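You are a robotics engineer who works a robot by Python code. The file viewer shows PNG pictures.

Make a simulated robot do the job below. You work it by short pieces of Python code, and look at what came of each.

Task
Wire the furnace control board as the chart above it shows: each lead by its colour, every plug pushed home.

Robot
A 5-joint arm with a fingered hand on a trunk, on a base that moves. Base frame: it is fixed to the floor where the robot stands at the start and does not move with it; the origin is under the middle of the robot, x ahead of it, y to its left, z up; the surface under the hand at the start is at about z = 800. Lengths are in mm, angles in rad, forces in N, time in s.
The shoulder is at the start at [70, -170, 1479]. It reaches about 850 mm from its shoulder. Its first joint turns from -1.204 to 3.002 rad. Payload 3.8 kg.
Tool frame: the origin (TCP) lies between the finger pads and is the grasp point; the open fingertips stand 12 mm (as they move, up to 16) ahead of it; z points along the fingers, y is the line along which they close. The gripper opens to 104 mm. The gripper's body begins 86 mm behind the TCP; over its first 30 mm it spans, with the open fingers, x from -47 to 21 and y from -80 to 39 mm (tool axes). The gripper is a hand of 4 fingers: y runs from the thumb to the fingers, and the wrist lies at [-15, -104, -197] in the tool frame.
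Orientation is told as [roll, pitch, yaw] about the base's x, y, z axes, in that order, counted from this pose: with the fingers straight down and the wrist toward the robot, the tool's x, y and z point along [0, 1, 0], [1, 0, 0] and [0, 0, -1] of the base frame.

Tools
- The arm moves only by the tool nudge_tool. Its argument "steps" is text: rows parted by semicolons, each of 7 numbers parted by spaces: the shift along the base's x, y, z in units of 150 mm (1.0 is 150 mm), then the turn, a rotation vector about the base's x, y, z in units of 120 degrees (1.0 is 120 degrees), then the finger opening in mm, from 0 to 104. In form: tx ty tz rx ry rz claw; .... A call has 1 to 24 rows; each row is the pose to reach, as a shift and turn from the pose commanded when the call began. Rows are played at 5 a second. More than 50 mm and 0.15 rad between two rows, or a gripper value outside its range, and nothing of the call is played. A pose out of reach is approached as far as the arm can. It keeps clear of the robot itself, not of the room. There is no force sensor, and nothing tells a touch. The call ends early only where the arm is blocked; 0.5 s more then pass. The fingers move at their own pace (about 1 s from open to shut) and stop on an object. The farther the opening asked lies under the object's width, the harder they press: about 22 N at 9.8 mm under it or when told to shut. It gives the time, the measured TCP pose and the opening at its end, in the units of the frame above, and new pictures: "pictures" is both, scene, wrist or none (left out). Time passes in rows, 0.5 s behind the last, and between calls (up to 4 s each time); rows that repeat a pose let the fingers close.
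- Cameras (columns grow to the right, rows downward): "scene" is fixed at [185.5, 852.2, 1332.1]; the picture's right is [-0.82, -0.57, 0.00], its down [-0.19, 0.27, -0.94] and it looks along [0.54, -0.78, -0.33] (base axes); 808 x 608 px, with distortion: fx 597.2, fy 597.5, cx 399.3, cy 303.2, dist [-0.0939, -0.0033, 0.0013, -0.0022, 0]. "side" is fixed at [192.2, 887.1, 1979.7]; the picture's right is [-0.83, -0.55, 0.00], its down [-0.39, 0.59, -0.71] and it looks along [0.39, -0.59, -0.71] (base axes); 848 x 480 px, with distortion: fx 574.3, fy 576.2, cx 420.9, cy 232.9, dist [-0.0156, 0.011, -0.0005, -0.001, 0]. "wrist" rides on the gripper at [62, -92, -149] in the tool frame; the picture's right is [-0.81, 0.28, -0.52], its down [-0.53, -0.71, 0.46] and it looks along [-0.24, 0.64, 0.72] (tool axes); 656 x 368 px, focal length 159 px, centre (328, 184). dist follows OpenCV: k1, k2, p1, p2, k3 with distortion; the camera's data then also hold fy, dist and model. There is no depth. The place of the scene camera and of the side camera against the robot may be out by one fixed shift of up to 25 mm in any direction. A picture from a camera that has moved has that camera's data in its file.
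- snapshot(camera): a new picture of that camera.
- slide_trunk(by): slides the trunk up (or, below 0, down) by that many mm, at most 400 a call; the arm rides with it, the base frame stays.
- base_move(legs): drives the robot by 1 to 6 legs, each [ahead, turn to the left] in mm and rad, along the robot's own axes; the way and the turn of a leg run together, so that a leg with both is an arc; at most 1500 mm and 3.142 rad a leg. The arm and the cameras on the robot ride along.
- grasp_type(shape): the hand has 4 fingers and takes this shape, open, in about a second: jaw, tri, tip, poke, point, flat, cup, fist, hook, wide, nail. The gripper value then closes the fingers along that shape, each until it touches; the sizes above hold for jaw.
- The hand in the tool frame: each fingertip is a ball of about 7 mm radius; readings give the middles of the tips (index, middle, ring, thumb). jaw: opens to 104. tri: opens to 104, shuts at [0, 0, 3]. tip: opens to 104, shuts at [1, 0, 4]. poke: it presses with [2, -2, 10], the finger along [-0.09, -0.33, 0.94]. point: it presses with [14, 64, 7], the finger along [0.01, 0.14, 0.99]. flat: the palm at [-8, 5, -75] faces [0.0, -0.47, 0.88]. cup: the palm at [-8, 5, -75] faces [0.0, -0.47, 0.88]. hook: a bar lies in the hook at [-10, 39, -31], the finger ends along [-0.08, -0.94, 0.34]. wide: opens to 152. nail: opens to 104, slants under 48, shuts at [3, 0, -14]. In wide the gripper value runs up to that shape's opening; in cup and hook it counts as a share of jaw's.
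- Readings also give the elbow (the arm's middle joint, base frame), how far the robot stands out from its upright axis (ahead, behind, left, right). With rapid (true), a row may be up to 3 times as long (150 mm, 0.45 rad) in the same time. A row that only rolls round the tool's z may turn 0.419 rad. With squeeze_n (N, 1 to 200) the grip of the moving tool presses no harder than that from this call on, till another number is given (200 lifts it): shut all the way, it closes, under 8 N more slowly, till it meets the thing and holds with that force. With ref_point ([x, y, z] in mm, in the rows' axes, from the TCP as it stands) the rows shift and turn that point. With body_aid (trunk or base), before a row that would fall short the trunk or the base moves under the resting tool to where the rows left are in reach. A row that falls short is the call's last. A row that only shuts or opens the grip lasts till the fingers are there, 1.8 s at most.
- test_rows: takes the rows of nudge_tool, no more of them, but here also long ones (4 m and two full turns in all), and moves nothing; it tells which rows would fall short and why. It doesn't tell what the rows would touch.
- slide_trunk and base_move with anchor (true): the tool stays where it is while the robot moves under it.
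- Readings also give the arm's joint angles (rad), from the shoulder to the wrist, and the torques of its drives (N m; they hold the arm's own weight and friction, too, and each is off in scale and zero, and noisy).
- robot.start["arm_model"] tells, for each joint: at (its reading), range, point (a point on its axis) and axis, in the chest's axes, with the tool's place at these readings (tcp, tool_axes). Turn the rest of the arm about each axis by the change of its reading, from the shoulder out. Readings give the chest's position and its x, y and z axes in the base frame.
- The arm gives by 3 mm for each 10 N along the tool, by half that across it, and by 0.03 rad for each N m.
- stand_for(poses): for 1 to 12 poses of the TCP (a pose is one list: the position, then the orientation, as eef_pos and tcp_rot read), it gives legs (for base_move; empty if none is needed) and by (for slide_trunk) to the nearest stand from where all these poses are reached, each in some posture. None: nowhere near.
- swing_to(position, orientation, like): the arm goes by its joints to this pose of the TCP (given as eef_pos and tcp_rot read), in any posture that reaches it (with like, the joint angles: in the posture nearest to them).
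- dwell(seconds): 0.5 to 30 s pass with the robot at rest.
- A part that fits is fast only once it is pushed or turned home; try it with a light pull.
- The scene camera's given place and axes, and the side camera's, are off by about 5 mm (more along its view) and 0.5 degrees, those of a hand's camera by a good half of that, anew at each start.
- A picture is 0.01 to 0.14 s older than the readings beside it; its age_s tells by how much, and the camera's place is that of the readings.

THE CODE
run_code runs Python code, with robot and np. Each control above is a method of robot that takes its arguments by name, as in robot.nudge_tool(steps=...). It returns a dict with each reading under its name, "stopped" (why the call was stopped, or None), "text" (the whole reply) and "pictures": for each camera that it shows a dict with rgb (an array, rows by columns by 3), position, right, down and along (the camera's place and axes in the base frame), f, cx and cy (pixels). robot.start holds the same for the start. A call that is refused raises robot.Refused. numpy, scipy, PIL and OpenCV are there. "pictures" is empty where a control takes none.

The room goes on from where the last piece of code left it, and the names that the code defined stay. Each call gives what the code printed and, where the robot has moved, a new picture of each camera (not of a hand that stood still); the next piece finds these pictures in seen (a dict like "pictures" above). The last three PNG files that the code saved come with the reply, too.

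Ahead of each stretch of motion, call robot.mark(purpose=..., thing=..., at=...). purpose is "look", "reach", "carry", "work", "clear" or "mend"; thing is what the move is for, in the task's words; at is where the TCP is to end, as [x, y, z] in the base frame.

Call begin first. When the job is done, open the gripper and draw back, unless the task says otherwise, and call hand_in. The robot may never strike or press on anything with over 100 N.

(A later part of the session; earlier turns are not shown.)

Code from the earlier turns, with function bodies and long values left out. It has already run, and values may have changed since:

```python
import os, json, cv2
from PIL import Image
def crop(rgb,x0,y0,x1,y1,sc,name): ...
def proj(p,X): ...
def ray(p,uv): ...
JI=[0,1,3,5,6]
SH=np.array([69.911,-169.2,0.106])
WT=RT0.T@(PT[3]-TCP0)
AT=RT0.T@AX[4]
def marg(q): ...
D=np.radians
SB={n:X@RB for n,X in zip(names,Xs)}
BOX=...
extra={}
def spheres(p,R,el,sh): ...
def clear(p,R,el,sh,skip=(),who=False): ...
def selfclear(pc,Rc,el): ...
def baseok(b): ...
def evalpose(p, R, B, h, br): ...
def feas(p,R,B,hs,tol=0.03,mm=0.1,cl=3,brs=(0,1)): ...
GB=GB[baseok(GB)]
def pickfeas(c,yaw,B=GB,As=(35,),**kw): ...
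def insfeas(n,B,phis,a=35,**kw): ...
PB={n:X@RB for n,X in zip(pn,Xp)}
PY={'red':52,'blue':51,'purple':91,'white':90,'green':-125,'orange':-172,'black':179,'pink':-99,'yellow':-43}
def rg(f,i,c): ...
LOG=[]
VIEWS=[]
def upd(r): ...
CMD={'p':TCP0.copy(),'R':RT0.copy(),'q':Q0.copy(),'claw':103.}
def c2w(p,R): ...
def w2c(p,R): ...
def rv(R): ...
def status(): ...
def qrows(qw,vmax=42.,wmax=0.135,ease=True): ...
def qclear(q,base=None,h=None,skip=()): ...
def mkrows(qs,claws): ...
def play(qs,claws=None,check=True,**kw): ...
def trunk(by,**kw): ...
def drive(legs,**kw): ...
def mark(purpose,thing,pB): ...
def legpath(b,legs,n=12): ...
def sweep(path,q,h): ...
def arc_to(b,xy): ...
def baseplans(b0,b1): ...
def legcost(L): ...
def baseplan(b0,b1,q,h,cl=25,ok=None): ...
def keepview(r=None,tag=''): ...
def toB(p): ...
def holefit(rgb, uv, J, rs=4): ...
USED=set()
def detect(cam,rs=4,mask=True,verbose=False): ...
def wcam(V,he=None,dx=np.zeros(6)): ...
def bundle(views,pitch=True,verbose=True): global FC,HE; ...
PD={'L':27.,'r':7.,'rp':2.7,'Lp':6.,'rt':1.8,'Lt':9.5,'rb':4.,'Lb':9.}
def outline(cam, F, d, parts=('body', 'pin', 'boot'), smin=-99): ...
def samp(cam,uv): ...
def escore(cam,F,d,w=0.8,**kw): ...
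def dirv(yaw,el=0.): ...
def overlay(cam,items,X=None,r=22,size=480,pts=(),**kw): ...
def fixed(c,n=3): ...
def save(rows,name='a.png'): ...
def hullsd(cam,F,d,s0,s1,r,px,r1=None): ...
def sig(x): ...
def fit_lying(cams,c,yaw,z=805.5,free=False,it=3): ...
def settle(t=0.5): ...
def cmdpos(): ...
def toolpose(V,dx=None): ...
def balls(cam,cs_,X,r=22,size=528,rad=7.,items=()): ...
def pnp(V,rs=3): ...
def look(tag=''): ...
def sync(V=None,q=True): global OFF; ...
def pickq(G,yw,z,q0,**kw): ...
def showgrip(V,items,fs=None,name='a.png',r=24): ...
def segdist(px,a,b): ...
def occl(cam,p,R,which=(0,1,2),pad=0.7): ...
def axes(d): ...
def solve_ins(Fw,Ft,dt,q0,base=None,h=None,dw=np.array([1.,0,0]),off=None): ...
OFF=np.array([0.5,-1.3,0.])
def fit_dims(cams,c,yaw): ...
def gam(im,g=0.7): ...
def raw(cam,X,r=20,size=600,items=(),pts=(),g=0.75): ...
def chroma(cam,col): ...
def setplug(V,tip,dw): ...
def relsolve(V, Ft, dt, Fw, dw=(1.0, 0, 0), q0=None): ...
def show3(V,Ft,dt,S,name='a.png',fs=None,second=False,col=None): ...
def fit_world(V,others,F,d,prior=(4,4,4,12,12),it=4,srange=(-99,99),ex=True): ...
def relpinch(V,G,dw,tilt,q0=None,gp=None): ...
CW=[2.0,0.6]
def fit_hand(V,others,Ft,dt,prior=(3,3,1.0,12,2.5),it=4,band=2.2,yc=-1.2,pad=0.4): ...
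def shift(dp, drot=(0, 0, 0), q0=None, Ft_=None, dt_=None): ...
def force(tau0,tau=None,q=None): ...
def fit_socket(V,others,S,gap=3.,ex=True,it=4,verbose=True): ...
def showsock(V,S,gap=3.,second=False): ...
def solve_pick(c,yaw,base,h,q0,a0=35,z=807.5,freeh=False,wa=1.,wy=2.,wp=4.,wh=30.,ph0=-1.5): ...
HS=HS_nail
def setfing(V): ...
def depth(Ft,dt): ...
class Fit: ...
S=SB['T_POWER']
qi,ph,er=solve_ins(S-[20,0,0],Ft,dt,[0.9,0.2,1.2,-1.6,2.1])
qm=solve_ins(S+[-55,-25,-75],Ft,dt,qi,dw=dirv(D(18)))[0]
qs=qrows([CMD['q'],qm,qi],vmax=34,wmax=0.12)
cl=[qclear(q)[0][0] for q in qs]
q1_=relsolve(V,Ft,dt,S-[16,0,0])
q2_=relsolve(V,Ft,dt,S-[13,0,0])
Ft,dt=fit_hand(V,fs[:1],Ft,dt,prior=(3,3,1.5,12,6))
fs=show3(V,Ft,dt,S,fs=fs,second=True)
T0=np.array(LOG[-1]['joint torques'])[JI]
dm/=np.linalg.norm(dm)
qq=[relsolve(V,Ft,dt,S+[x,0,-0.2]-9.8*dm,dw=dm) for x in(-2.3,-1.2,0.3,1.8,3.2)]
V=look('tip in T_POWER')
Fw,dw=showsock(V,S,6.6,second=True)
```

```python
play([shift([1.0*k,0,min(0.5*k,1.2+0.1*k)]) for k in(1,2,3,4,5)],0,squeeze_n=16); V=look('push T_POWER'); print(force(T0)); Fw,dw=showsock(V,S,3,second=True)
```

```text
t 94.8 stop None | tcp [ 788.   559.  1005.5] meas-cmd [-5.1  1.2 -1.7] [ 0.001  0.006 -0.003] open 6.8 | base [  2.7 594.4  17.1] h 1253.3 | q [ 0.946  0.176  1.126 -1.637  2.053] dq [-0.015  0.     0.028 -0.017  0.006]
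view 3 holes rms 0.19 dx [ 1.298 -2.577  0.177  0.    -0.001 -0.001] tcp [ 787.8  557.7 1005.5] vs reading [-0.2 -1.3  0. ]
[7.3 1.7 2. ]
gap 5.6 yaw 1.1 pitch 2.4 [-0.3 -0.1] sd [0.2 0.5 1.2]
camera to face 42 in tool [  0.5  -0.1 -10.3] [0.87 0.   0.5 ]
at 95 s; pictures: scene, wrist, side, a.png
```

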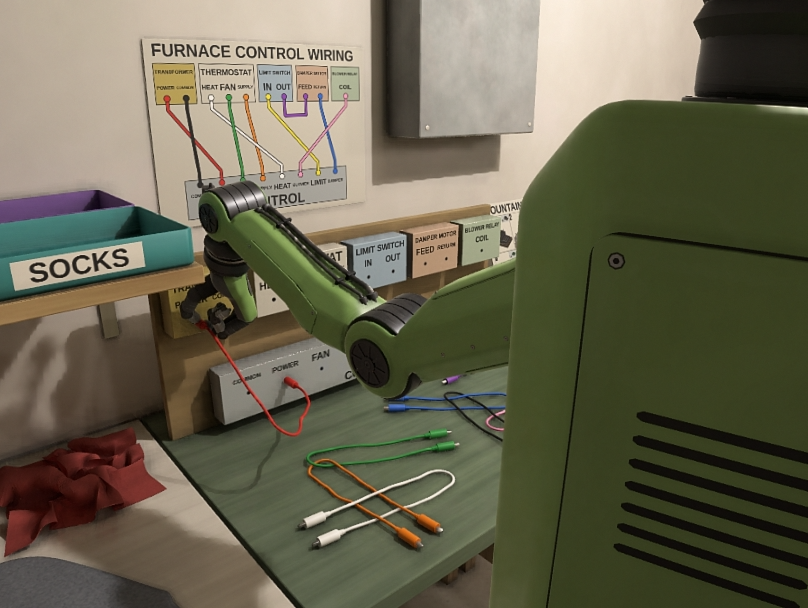

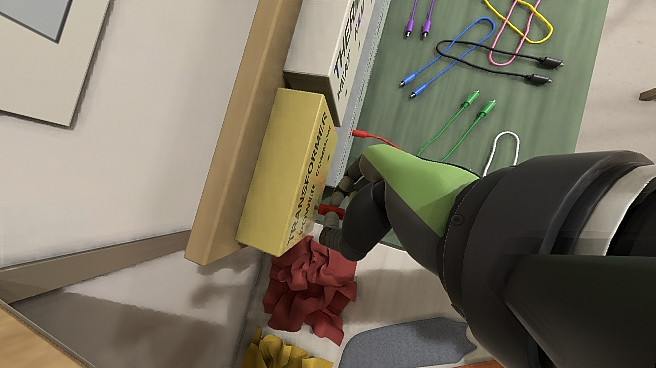

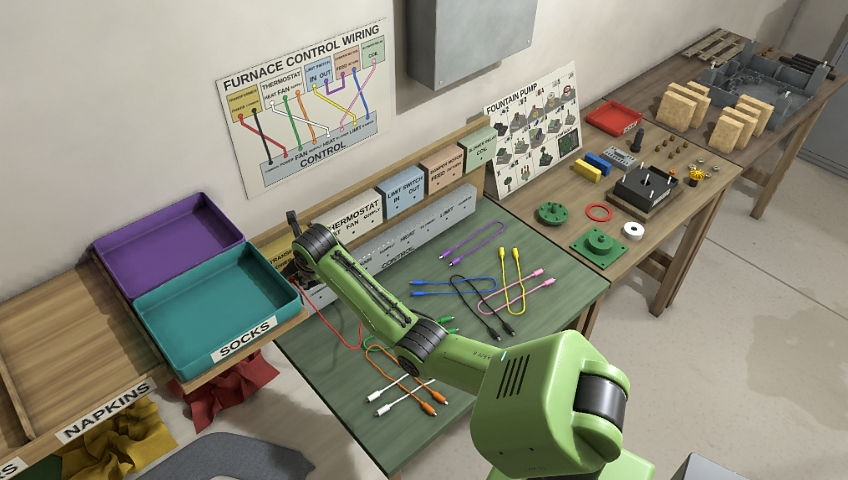

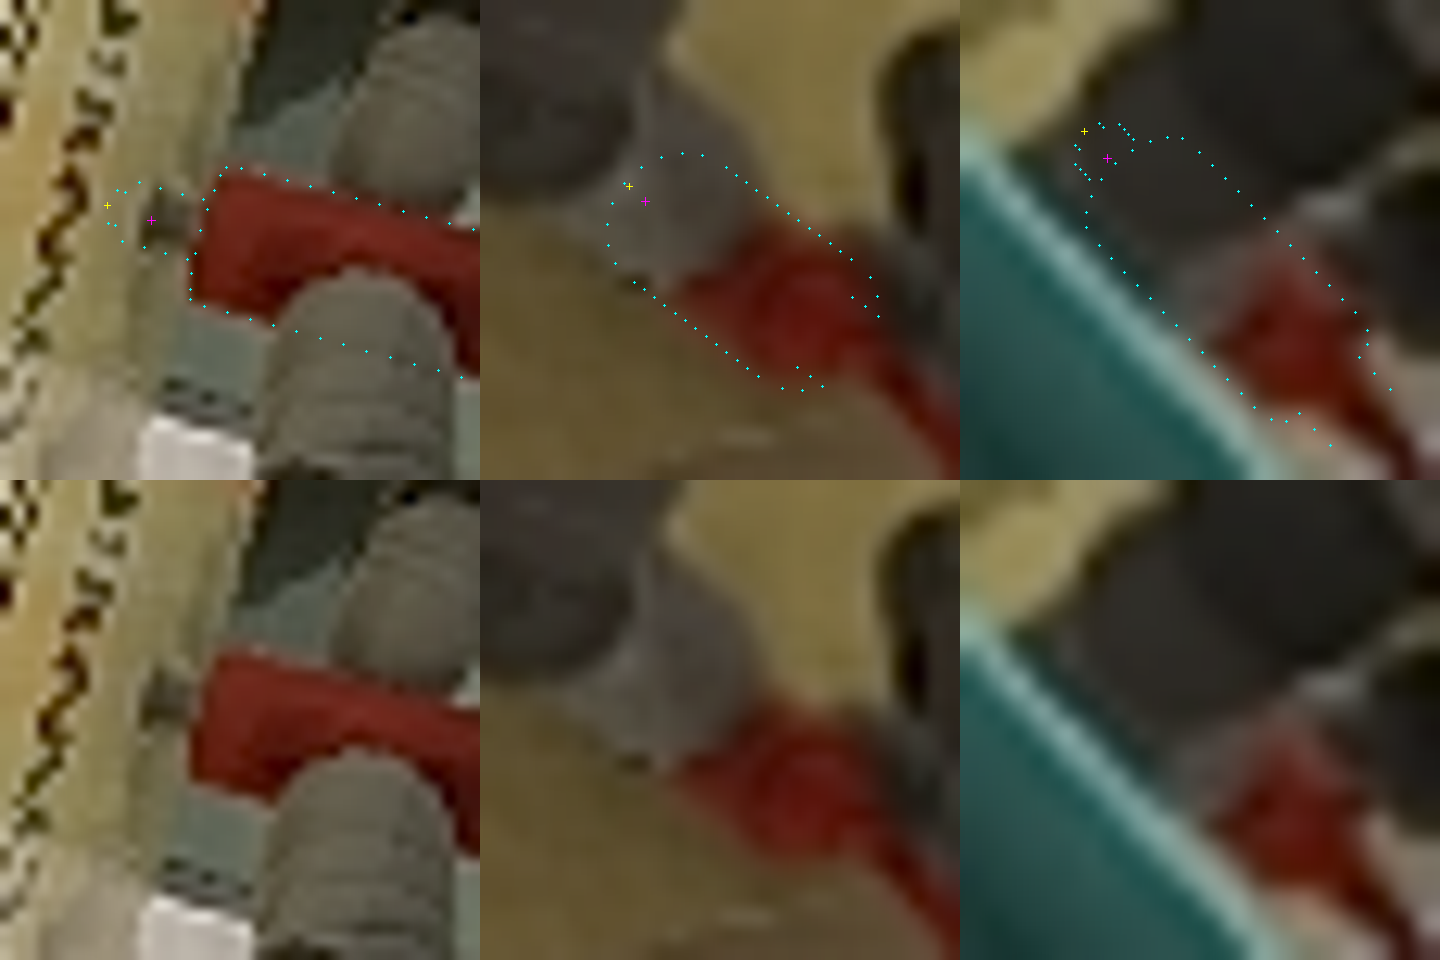

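```python
play([shift([1.2*k,0,0.25*k]) for k in(1,2,3,4,5)],0,squeeze_n=200); V=look('push T_POWER 2'); print(force(T0)); Fw,dw=showsock(V,S,1.5,second=True)
```

```text
t 96.2 stop None | tcp [ 794.3  559.4 1005.6] meas-cmd [-4.7  1.4 -3. ] [-0.001  0.008 -0.001] open 6.1 | base [  2.5 594.4  17.1] h 1253.3 | q [ 0.969  0.176  1.08  -1.616  2.049] dq [-0.014 -0.     0.025 -0.017  0.005]
view 2 holes rms 0.06 dx [ 0.858 -1.815 -0.412 -0.    -0.001 -0.   ] tcp [ 793.9  558.2 1006.5] vs reading [-0.4 -1.2  0.9]
[9.7 1.  2.4]
gap 0.4 yaw 1.2 pitch 1.0 [ 0.  -0.1] sd [0.2 0.6 1.4]
camera to face 35 in tool [ -0.4   0.3 -10.6] [0.86 0.02 0.51]
at 97 s; pictures: scene, wrist, side, a.png
```

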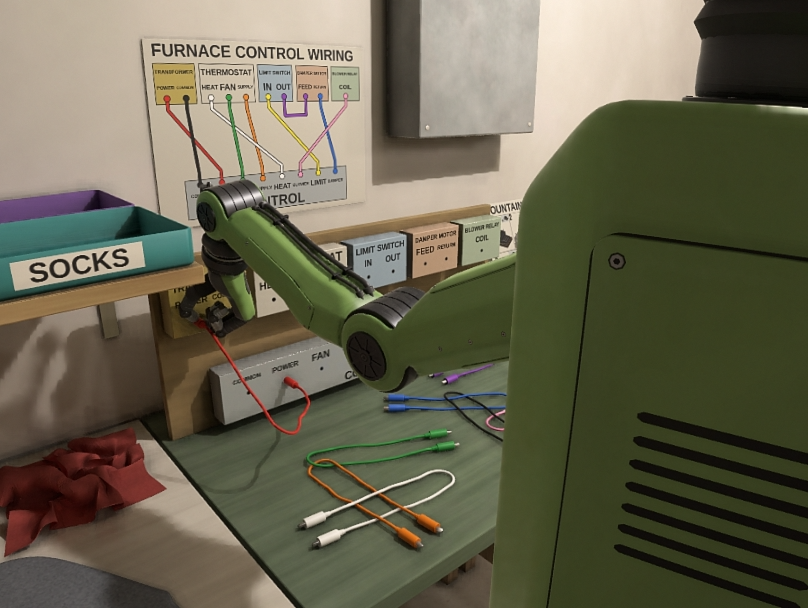

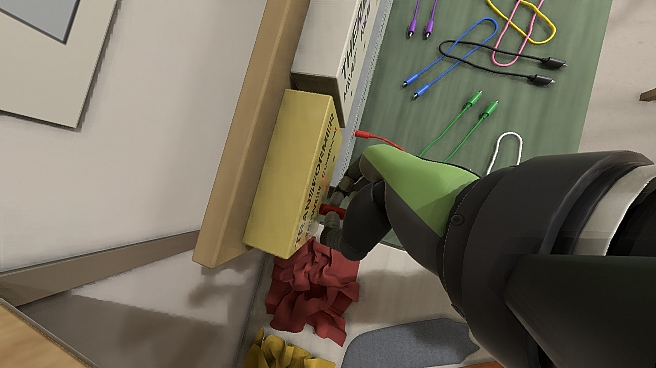

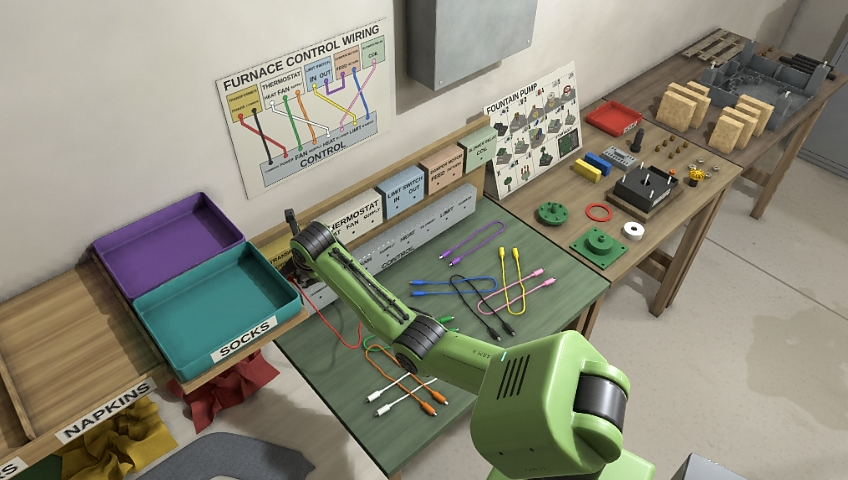

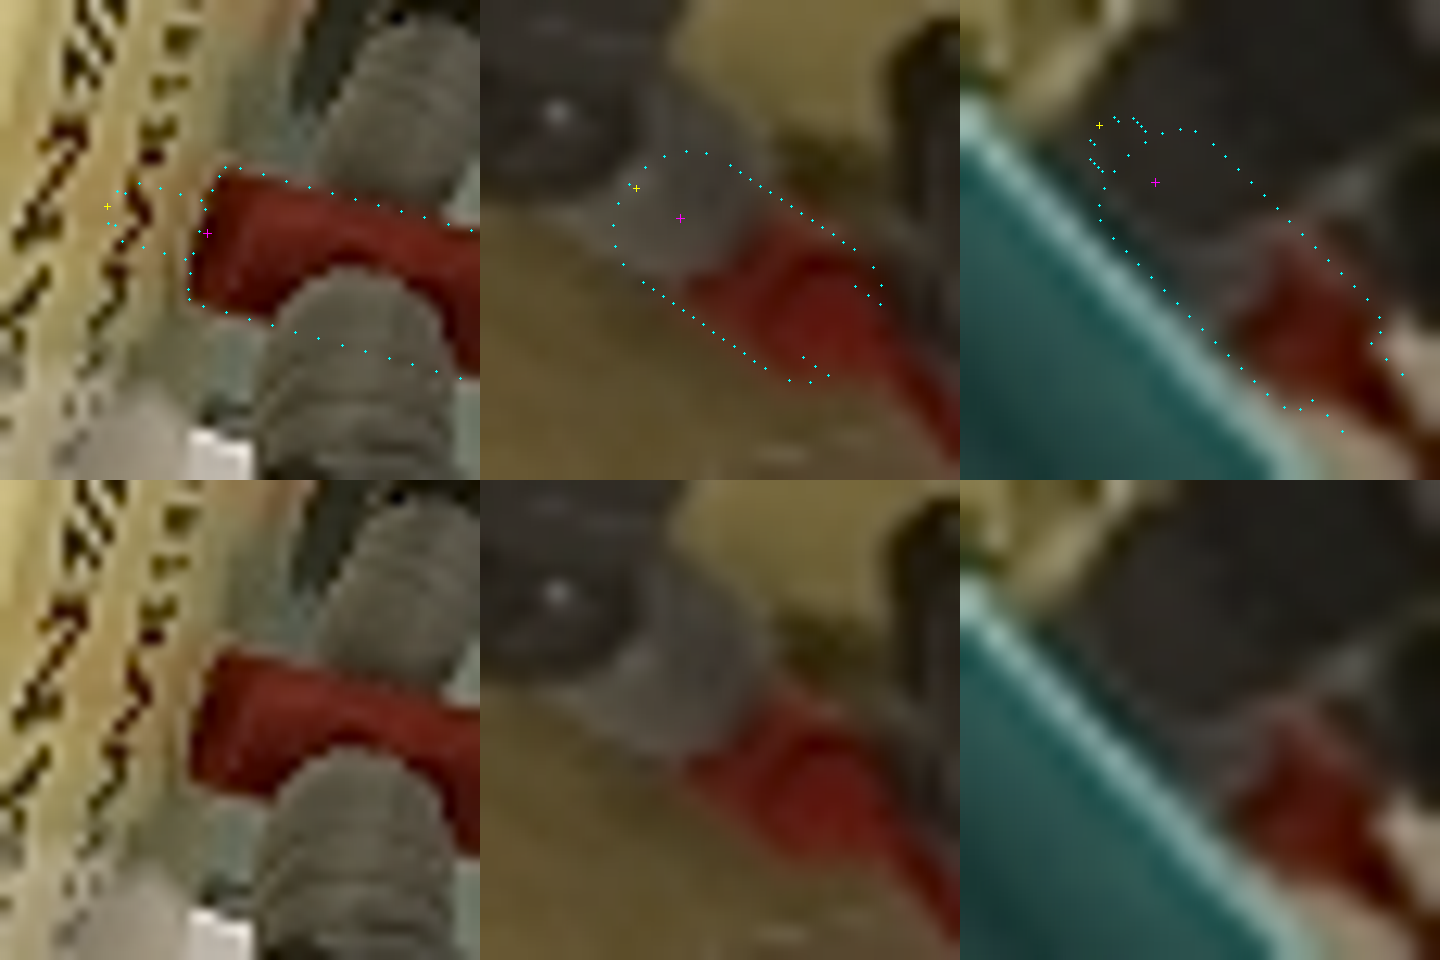

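```python
play([shift([1.6,0,0]),shift([1.6,0,0])]); print(force(T0))
play([shift([-3,0,-0.8]),shift([-6,0,-1.6]),shift([-8,0,-2.0])],0,squeeze_n=8); V=look('pull T_POWER'); print(force(T0)); Fw,dw=showsock(V,S,0.4)
USED.add('T_POWER'); extra['T_POWER']=(765,803,S[1]-7,S[1]+7,S[2]-7,S[2]+7)
Vh=[v for v in VIEWS if v['tag']=='nail hover'][0]; c=Vh['cam']
def ontool(V,uv,x):
    d_=V['tR'].T@ray(V['cam'],uv)[0]; o=V['tR'].T@(V['cam']['position']-V['tp']); return (o+d_*(x-o[0])/d_[0]).round(1)
Vn=[v for v in VIEWS if v['tag']=='nail at red2'][0]
crop(gam(Vh['cam']['rgb'],0.55),300,160,390,275,8,'b.png')
```

```text
t 97.0 stop None | tcp [ 794.8  559.4 1005.7] meas-cmd [-5.1 -0.7 -3.4] [ 0.001  0.009 -0.003] open 6.1 | base [  1.7 596.6  17.1] h 1253.2 | q [ 0.974  0.176  1.066 -1.611  2.047] dq [-0.015 -0.001  0.023 -0.019  0.004]
[13.9  2.5  2.5]
t 98.1 stop None | tcp [ 792.4  559.  1005.1] meas-cmd [-0.8 -1.2 -0.2] [ 0.001 -0.    -0.001] open 6.7 | base [  3.4 596.6  17.1] h 1253.0 | q [ 0.955  0.176  1.107 -1.623  2.049] dq [-0.003  0.     0.007 -0.003  0.002]
view 3 holes rms 0.18 dx [ 0.476 -1.818  0.27  -0.    -0.     0.   ] tcp [ 792.4  558.7 1006.1] vs reading [ 0.  -0.2  1. ]
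[-2.7  3.2  1.1]
gap 0.3 yaw -2.9 pitch -1.0 [ 0.3 -0.6] sd [0.2 0.6 2.2]
camera to face 38 in tool [ 1.  -0.6 -9.6] [0.86 0.1  0.5 ]
at 98 s; pictures: scene, wrist, side, a.png, b.png
```

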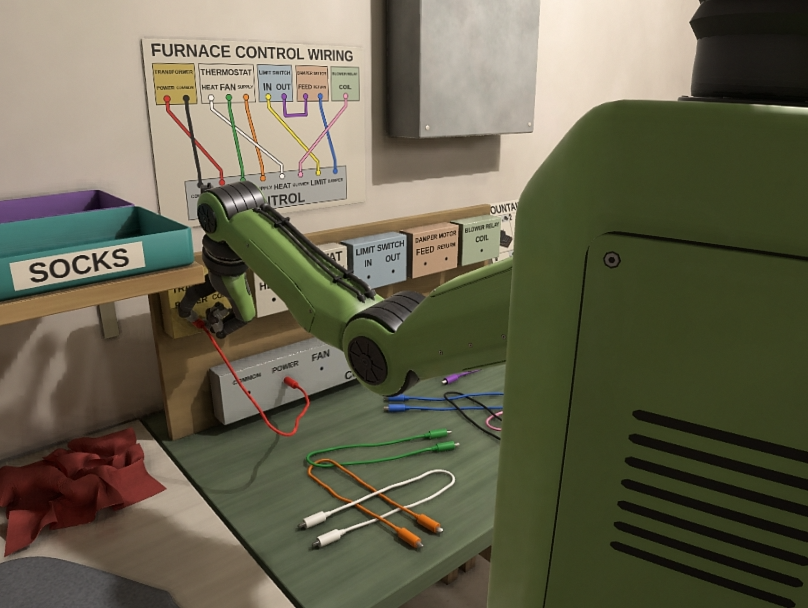

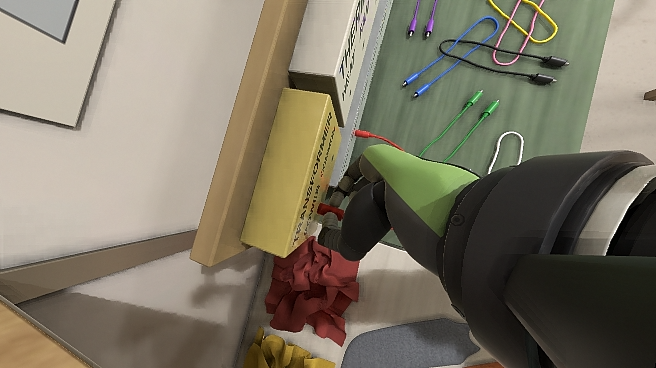

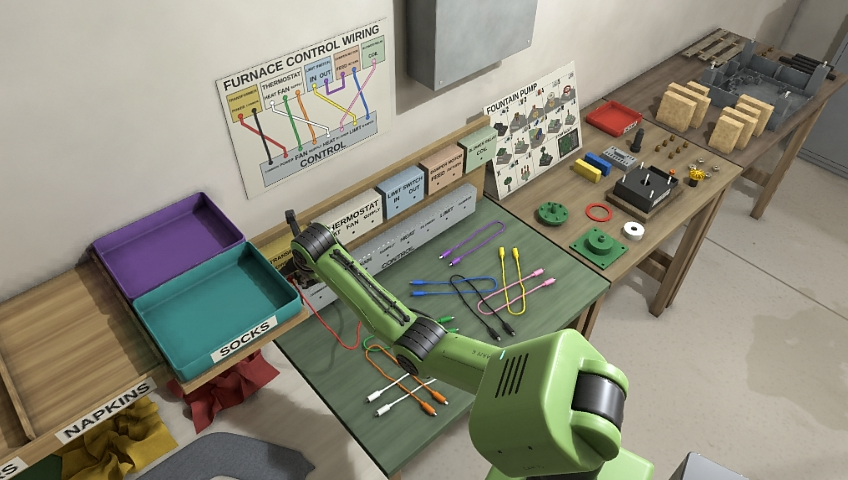

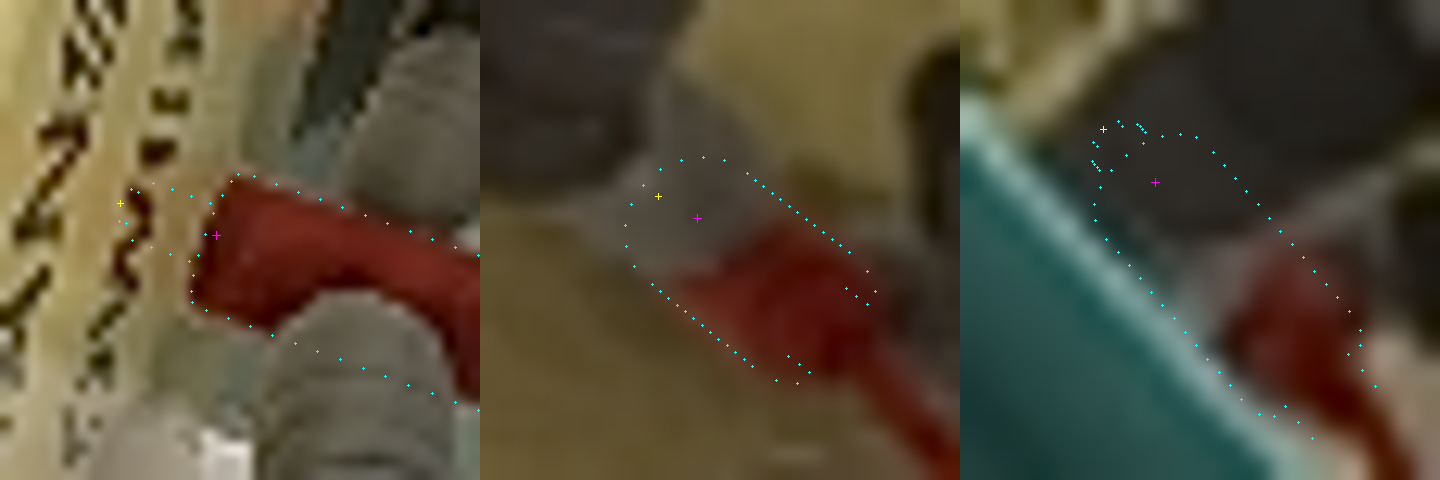

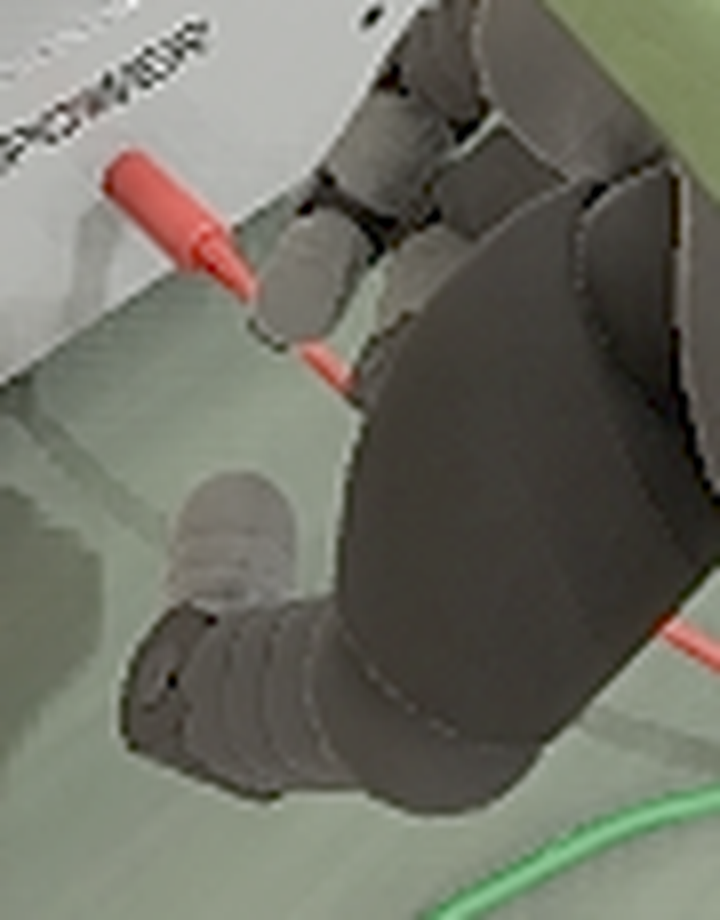

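```python
import inspect
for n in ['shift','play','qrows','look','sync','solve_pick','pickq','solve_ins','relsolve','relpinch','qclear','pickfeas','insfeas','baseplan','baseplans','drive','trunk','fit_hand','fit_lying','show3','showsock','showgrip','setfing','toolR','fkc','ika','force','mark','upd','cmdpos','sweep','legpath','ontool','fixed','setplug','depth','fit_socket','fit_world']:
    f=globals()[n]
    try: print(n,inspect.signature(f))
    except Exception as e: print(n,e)
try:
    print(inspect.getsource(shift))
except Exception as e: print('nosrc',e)
status()
print(CMD['q'],CMD['claw'],OFF,Ft,dt)
```

```text
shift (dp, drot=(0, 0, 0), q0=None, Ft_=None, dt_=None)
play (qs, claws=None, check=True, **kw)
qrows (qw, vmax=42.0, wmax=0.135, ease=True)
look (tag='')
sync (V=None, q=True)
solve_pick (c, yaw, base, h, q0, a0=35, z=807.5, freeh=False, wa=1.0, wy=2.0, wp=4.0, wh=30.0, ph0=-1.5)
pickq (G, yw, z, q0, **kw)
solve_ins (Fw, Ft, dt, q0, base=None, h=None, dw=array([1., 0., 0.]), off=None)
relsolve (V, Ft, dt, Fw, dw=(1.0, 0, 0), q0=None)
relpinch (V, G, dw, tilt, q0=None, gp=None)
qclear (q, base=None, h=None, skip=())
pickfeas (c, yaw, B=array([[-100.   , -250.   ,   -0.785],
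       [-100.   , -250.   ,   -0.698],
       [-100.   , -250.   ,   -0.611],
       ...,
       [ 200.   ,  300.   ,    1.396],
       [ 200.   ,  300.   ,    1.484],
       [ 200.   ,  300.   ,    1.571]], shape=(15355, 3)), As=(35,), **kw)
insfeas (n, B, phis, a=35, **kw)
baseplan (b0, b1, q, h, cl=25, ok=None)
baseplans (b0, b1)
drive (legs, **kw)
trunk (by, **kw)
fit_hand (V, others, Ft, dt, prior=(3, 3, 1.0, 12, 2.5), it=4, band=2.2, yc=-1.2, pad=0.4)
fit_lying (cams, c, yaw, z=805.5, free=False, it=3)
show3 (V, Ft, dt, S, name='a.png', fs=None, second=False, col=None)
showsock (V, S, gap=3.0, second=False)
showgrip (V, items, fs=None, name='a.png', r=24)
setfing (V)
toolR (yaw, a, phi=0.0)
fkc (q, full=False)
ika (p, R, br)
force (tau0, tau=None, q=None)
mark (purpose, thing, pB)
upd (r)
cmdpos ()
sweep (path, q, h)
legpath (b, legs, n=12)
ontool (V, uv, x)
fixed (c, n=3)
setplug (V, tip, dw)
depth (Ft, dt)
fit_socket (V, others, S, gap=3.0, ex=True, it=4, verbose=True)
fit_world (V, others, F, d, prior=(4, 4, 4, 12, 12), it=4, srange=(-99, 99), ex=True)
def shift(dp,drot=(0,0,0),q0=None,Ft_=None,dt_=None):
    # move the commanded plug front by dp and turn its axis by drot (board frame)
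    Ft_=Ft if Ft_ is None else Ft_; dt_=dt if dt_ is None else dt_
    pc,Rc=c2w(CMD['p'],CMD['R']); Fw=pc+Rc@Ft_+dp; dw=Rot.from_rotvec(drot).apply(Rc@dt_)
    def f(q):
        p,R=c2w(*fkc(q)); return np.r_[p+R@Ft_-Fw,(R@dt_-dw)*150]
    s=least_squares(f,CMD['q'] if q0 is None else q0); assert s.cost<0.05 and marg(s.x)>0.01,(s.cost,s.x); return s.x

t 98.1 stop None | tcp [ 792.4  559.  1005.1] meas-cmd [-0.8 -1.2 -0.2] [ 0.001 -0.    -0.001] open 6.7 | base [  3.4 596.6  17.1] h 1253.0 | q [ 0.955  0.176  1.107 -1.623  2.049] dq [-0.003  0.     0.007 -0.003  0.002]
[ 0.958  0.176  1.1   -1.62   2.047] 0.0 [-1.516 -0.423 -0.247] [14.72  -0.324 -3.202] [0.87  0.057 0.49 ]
at 98 s; pictures: none, as the robot has not moved
```

```python
fs=[fixed('scene'),fixed('side')]
Image.fromarray(fs[0]['rgb']).resize((1616,1216),Image.LANCZOS).save('a.png')
Image.fromarray(fs[1]['rgb']).resize((1696,960),Image.LANCZOS).save('b.png')
print(PB,PY)
```

```text
{'red1': array([750.08 , 516.515, 806.319]), 'red2': array([718.473, 539.63 , 806.25 ]), 'blue1': array([715.722, 230.356, 806.425]), 'blue2': array([686.315, 253.506, 806.418]), 'green1': array([578.146, 255.807, 806.426]), 'green2': array([544.354, 272.602, 806.528]), 'purple1': array([741.717, 101.449, 806.521]), 'purple2': array([703.329, 101.257, 806.548]), 'yellow1': array([643.935, -22.573, 806.532]), 'yellow2': array([616.432, -50.073, 806.422]), 'pink1': array([525.126, -39.696, 806.654]), 'pink2': array([484.138, -37.409, 806.332]), 'black1': array([466.96 , 196.631, 806.252]), 'black2': array([453.411, 158.702, 806.526]), 'white1': array([528.589, 525.898, 806.506]), 'white2': array([488.764, 530.302, 806.438]), 'orange1': array([424.881, 453.375, 806.433]), 'orange2': array([428.302, 416.652, 806.424])} {'red':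 52, 'blue': 51, 'purple': 91, 'white': 90, 'green': -125, 'orange': -172, 'black': 179, 'pink': -99, 'yellow': -43}
at 98 s; pictures: a.png, b.png
```

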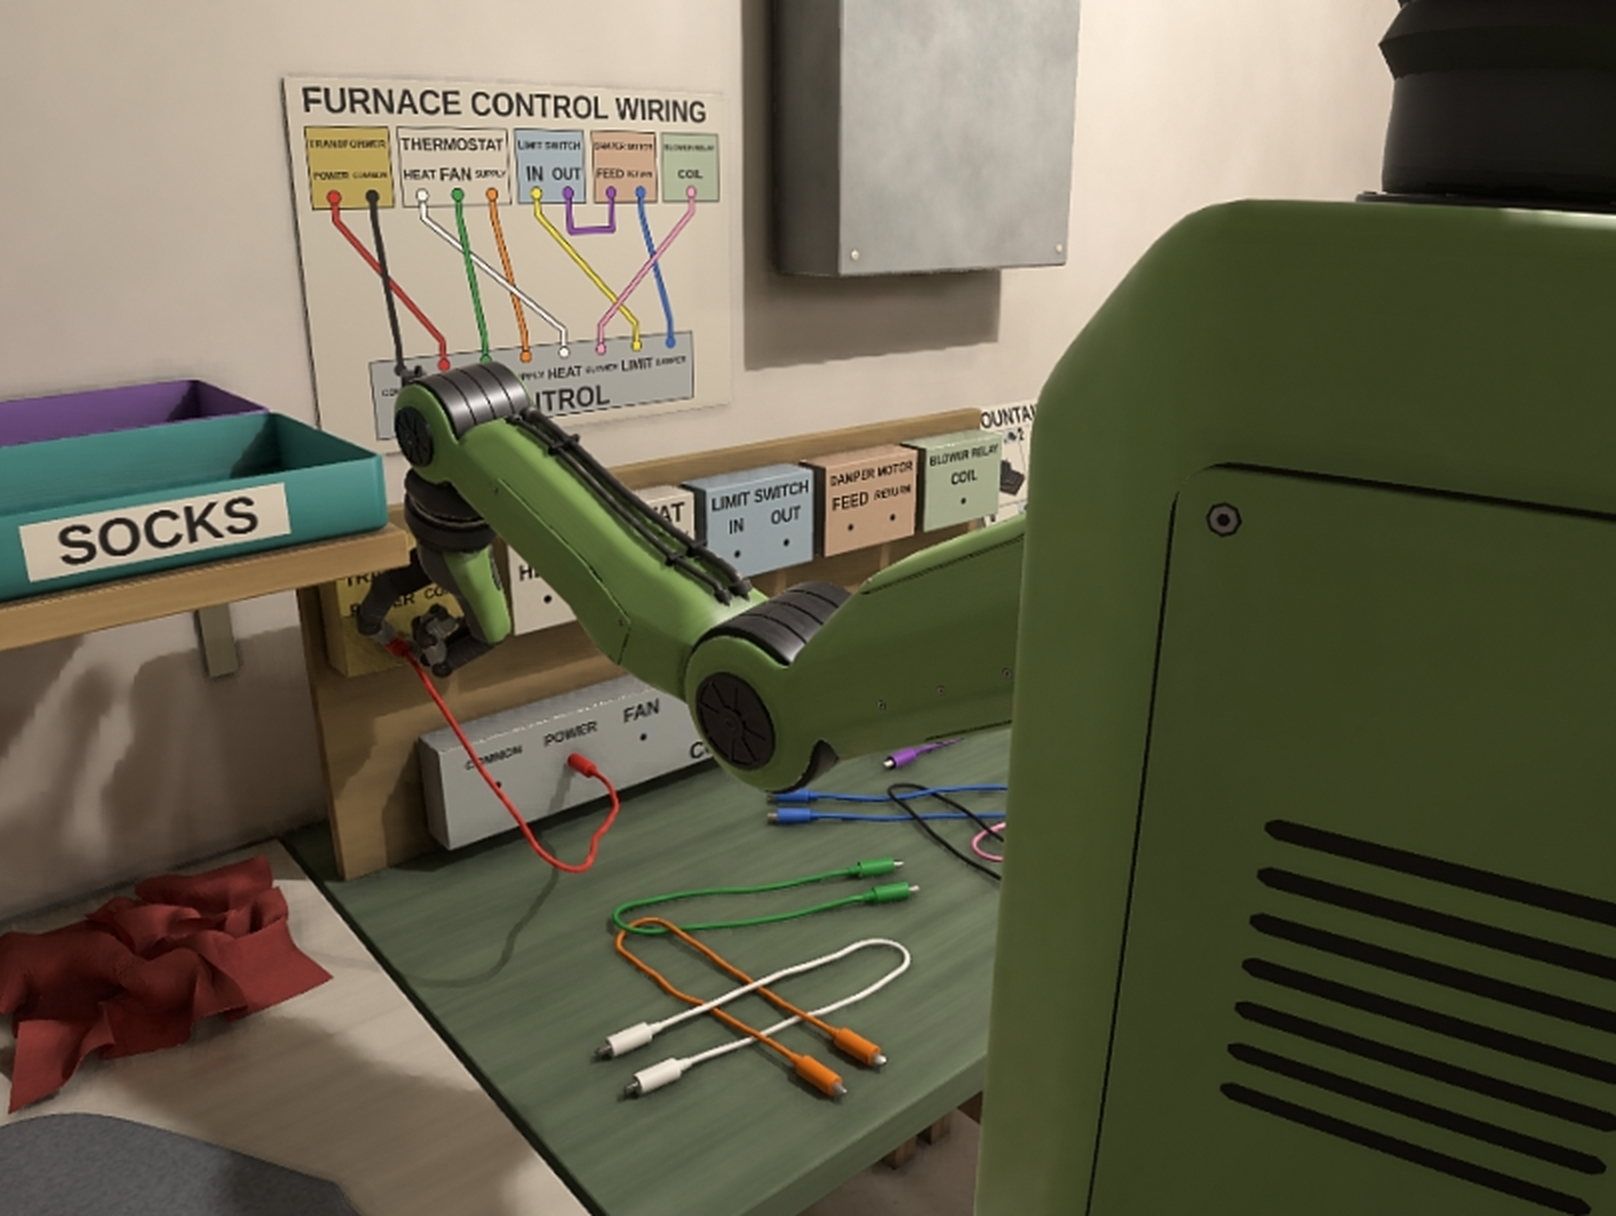

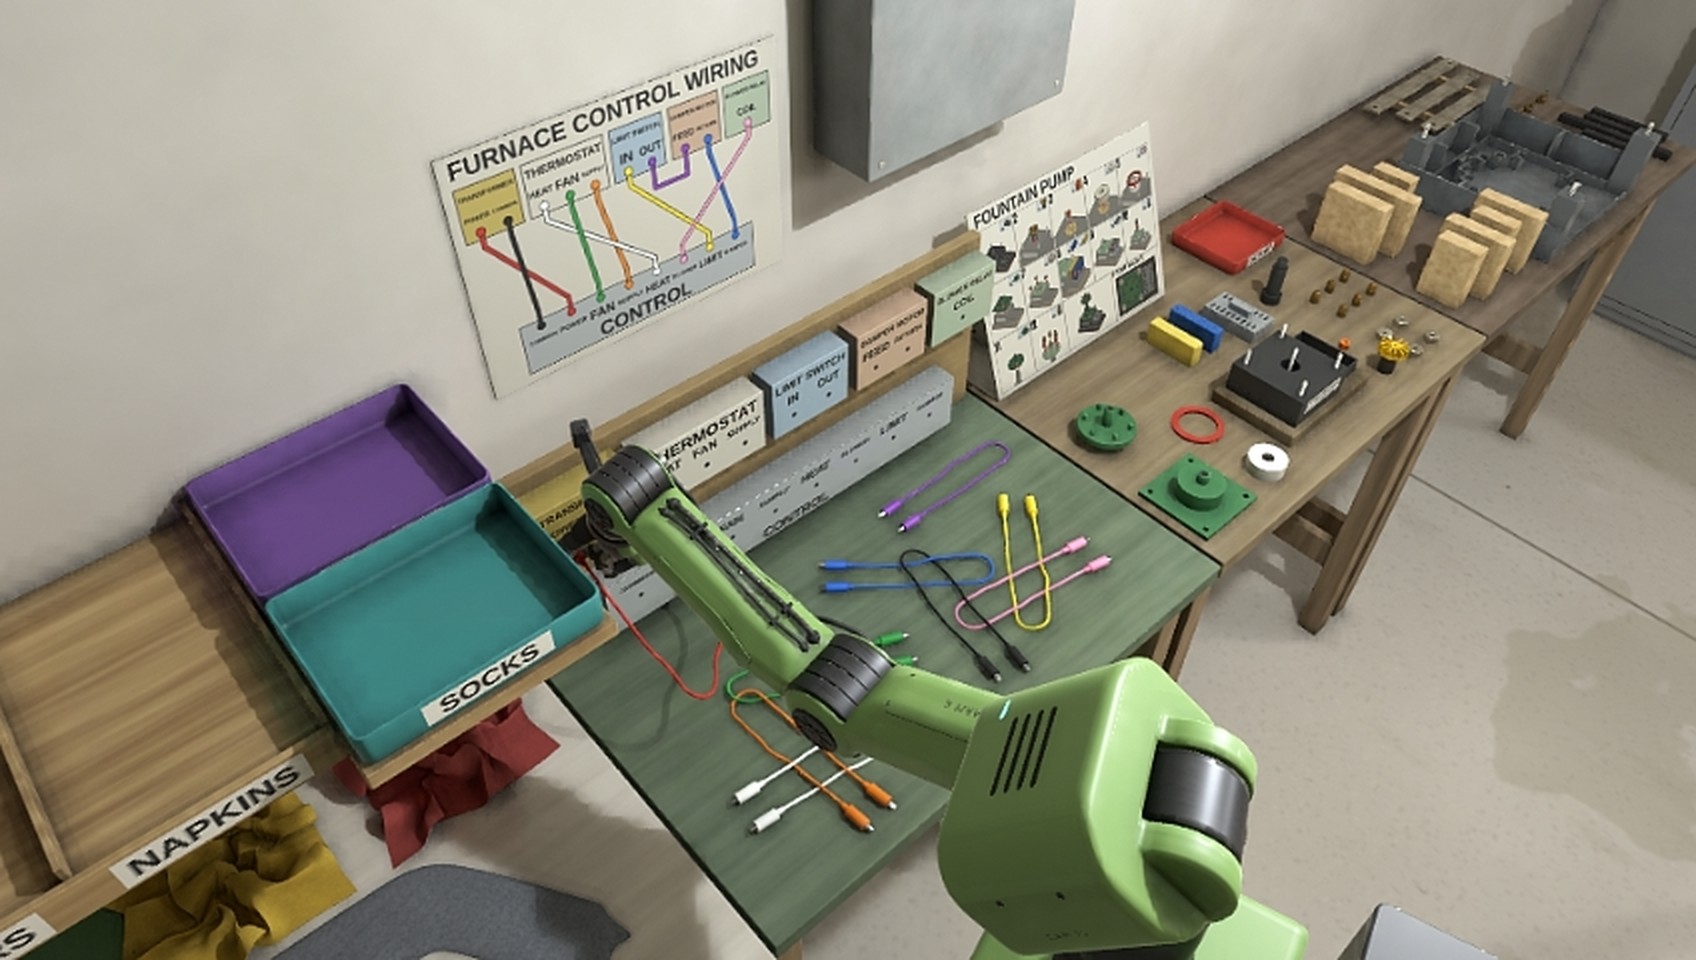

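```python
def tview(cam,u0=380,u1=800,v0=-150,v1=620,s=2.0,z=802):
    us=np.arange(u1,u0,-1/s); vs=np.arange(v1,v0,-1/s); VV,UU=np.meshgrid(vs,us)
    uv=proj(cam,np.c_[UU.ravel(),VV.ravel(),np.full(UU.size,z)]).astype(np.float32)
    im=cv2.remap(cam['rgb'],uv[:,0].reshape(UU.shape),uv[:,1].reshape(UU.shape),cv2.INTER_CUBIC)
    st=50 if s<4 else 20
    for x in range(int(np.ceil(u0/st))*st,int(u1),st):
        v=int((u1-x)*s); cv2.line(im,(0,v),(12,v),(255,255,0),1); cv2.putText(im,str(x),(14,v+4),0,0.4,(255,255,0),1)
    for y in range(int(np.ceil(v0/st))*st,int(v1),st):
        u=int((v1-y)*s); cv2.line(im,(u,0),(u,12),(255,255,0),1); cv2.putText(im,str(y),(u-12,24),0,0.4,(255,255,0),1)
    return im
f8=fixed('side',6)
Image.fromarray(gam(tview(f8,400,790,-130,300,3.0),0.8)).save('a.png')
print([k for k in VIEWS] if isinstance(VIEWS,dict) else len(VIEWS))
print(HS)
```

```text
43
[[   4.    33.   -20.     8. ]
 [   6.    38.   -32.     8. ]
 [   9.    42.   -44.     9. ]
 [  11.    39.   -60.     9. ]
 [  13.    35.   -75.    11. ]
 [   1.   -37.   -22.     8.5]
 [   0.   -38.   -38.     9. ]
 [   0.   -38.   -54.    10. ]
 [   0.   -30.   -72.    15. ]
 [   0.   -28.   -95.    14. ]
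 [ -10.    37.   -30.     9. ]
 [ -10.    24.   -28.     8. ]
 [ -10.    12.   -27.     8. ]
 [  -9.    -4.   -42.     7. ]
 [ -29.    30.   -40.     9. ]
 [ -27.     8.   -35.     8. ]
 [ -25.    -7.   -50.     7. ]
 [ -30.    33.   -62.     9. ]
 [ -31.    26.   -82.    16. ]
 [ -31.     0.   -97.    16. ]
 [ -31.   -26.  -110.    16. ]
 [ -12.    26.   -82.    16. ]
 [ -12.     0.   -97.    16. ]
 [ -12.   -26.  -110.    16. ]
 [   8.    26.   -82.    16. ]
 [   8.     0.   -97.    16. ]
 [   8.   -26.  -110.    16. ]
 [ -15.   -52.  -127.    37. ]
 [ -15.   -72.  -153.    36. ]
 [ -15.  -104.  -197.    50. ]
 [  66.  -101.  -159.    23. ]
 [  40.   -75.  -140.    12. ]]
at 98 s; pictures: a.png
```

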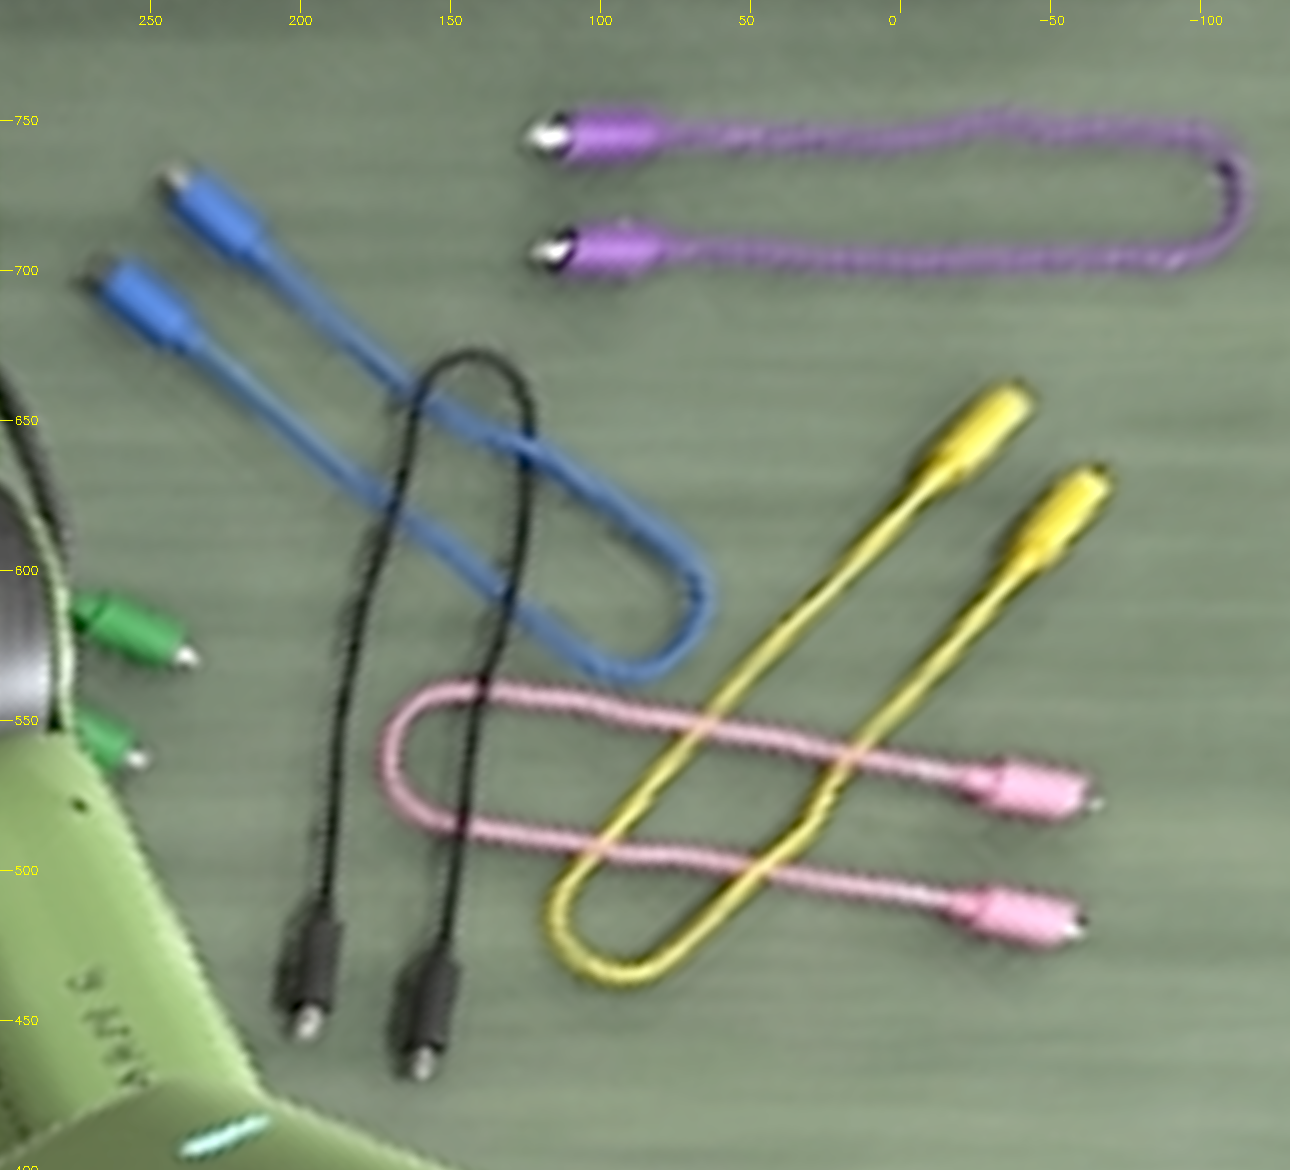

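```python
print(BOX)
print(GB.min(0),GB.max(0),AT,WT,SH)
Fk,dk=fit_lying([f8],PB['black1'],D(179)); print(Fk,dk,np.degrees(np.arctan2(dk[1],dk[0])))
Fk2,dk2=fit_lying([f8],PB['black2'],D(179)); print(Fk2,dk2,np.degrees(np.arctan2(dk2[1],dk2[0])))
g=np.array(np.meshgrid(np.arange(-150,201,25.),np.arange(-300,901,25.),D(np.arange(-90,151,5.)),indexing='ij')).reshape(3,-1).T
GB2=g[baseok(g)]; print(len(GB2))
import time;t0=time.time()
G=Fk-17*dk
fb=pickfeas(G,np.arctan2(dk[1],dk[0]),GB2,As=(29,),cl=-2); print(len(fb),time.time()-t0)
def summ(f,B=GB2):
    for nm,k in (('down',f[:,5]<np.pi/2),('up',f[:,5]>=np.pi/2)):
        ff=f[k]
        if len(ff)==0: continue
        b=B[ff[:,0].astype(int)]; ps=np.round(np.degrees(b[:,2])/15)*15
        for a in np.unique(ps):
            kk=ps==a; j=np.argmax(marg(ff[kk][:,4:9])); print(nm,'psi',a,'n',kk.sum(),'u',b[kk,0].min(),b[kk,0].max(),'v',b[kk,1].min(),b[kk,1].max(),'h',ff[kk,1].min(),ff[kk,1].max(),'best',b[kk][j][:2],ff[kk][j,1],ff[kk][j,4:9].round(2))
summ(fb)
```

```text
{'table': (375, 960, -2000, 2000, 760, 800), 'ctrl': (802.5, 845, -75, 522, 819, 910), 'upper': (802.5, 845, -133, 586, 983, 1082), 'board': (843, 865, -150, 602, 800, 1101), 'wall': (950, 1100, -3000, 3000, 0, 3000), 'ebox': (852, 960, -325, 55, 1243, 1700), 'shelf': (565, 960, 615, 1600, 1130, 1220), 'items': (380, 950, -900, -178, 800, 880), 'card': (720, 950, -600, -178, 800, 1110), 'cloth': (375, 950, 665, 1600, 800, 860)}
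[-100.    -250.      -0.785] [200.    900.      2.618] [-0.     0.602  0.799] [ -14.949 -104.521 -197.185] [  69.911 -169.2      0.106]
[453.154 198.523 805.5  ] [-0.994  0.113  0.   ] 173.53783158823651
[439.321 160.746 805.5  ] [-0.986  0.166  0.   ] 170.4363473921655
24389
1322 5.664677381515503
down psi 60.0 n 2 u -150.0 75.0 v 75.0 275.0 h 1170.0 1230.0 best [75. 75.] 1230.0 [-1.04  1.51  1.93  0.24  1.53]
down psi 75.0 n 24 u -150.0 25.0 v -75.0 250.0 h 1185.0 1290.0 best [  0. -75.] 1215.0 [-0.91  1.54  1.62  0.39  1.8 ]
down psi 90.0 n 145 u -150.0 75.0 v -225.0 225.0 h 1155.0 1365.0 best [ -75. -200.] 1185.0 [-0.81  1.48  1.12  0.72  1.96]
down psi 105.0 n 332 u -150.0 125.0 v -300.0 300.0 h 1125.0 1440.0 best [  25. -300.] 1245.0 [-0.78  1.3   1.15  0.5   1.97]
down psi 120.0 n 111 u -100.0 125.0 v -300.0 200.0 h 1185.0 1455.0 best [  25. -225.] 1365.0 [-0.66  0.84  0.54  0.87  1.69]
down psi 135.0 n 2 u 50.0 50.0 v -300.0 -275.0 h 1350.0 1365.0 best [  50. -300.] 1350.0 [-0.61  0.89  0.49  0.84  1.78]
up psi 0.0 n 14 u 25.0 125.0 v 375.0 575.0 h 1020.0 1065.0 best [ 50. 500.] 1035.0 [-0.9   2.32  1.47  1.27  1.41]
up psi 15.0 n 138 u -50.0 200.0 v 250.0 575.0 h 1020.0 1155.0 best [  0. 350.] 1035.0 [-0.77  2.2   1.67  1.02  1.64]
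up psi 30.0 n 154 u -125.0 175.0 v 150.0 525.0 h 1020.0 1170.0 best [ 25. 175.] 1050.0 [-0.7   2.12  1.99  0.59  1.84]
up psi 45.0 n 136 u -150.0 125.0 v 25.0 400.0 h 1020.0 1200.0 best [-50.  50.] 1020.0 [-0.65  2.09  1.74  0.69  2.03]
up psi 60.0 n 93 u -150.0 75.0 v -100.0 275.0 h 1020.0 1215.0 best [  25. -100.] 1035.0 [-0.62  2.05  1.92  0.34  2.2 ]
up psi 75.0 n 67 u -150.0 50.0 v -250.0 0.0 h 1020.0 1170.0 best [   0. -150.] 1020.0 [-0.61  2.05  1.76  0.44  2.27]
up psi 90.0 n 32 u -150.0 50.0 v -300.0 -200.0 h 1020.0 1140.0 best [   0. -275.] 1035.0 [-0.66  1.96  1.51  0.49  2.34]
up psi 105.0 n 1 u -100.0 -100.0 v -300.0 -300.0 h 1080.0 1080.0 best [-100. -300.] 1080.0 [-0.77  1.66  0.84  0.93  2.2 ]
up psi 120.0 n 2 u -100.0 -75.0 v -25.0 0.0 h 1215.0 1260.0 best [-75.   0.] 1260.0 [ 2.53  2.42  0.46 -1.83 -1.59]
up psi 135.0 n 33 u -100.0 0.0 v -300.0 -50.0 h 1140.0 1305.0 best [ -50. -300.] 1140.0 [ 2.51  2.12  0.46 -1.69 -1.11]
up psi 150.0 n 36 u -25.0 50.0 v -300.0 -175.0 h 1125.0 1335.0 best [   0. -300.] 1230.0 [ 2.58  2.27  0.42 -1.55 -1.21]
at 98 s; pictures: none, as the robot has not moved
```

```python
k=(GB2[:,1]>100)&(GB2[:,2]>D(-31))&(GB2[:,2]<D(61)); GB3=GB2[k]; print(len(GB3))
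for ph in (10,18,25):
    fi=insfeas('C_COMMON',GB3,(ph,),a=30,cl=0); print('C_COMMON phi',ph,len(fi)); 
    if len(fi): summ(fi,GB3)
```

```text
6612
C_COMMON phi 10 0
C_COMMON phi 18 0
C_COMMON phi 25 0
at 98 s; pictures: none, as the robot has not moved
```

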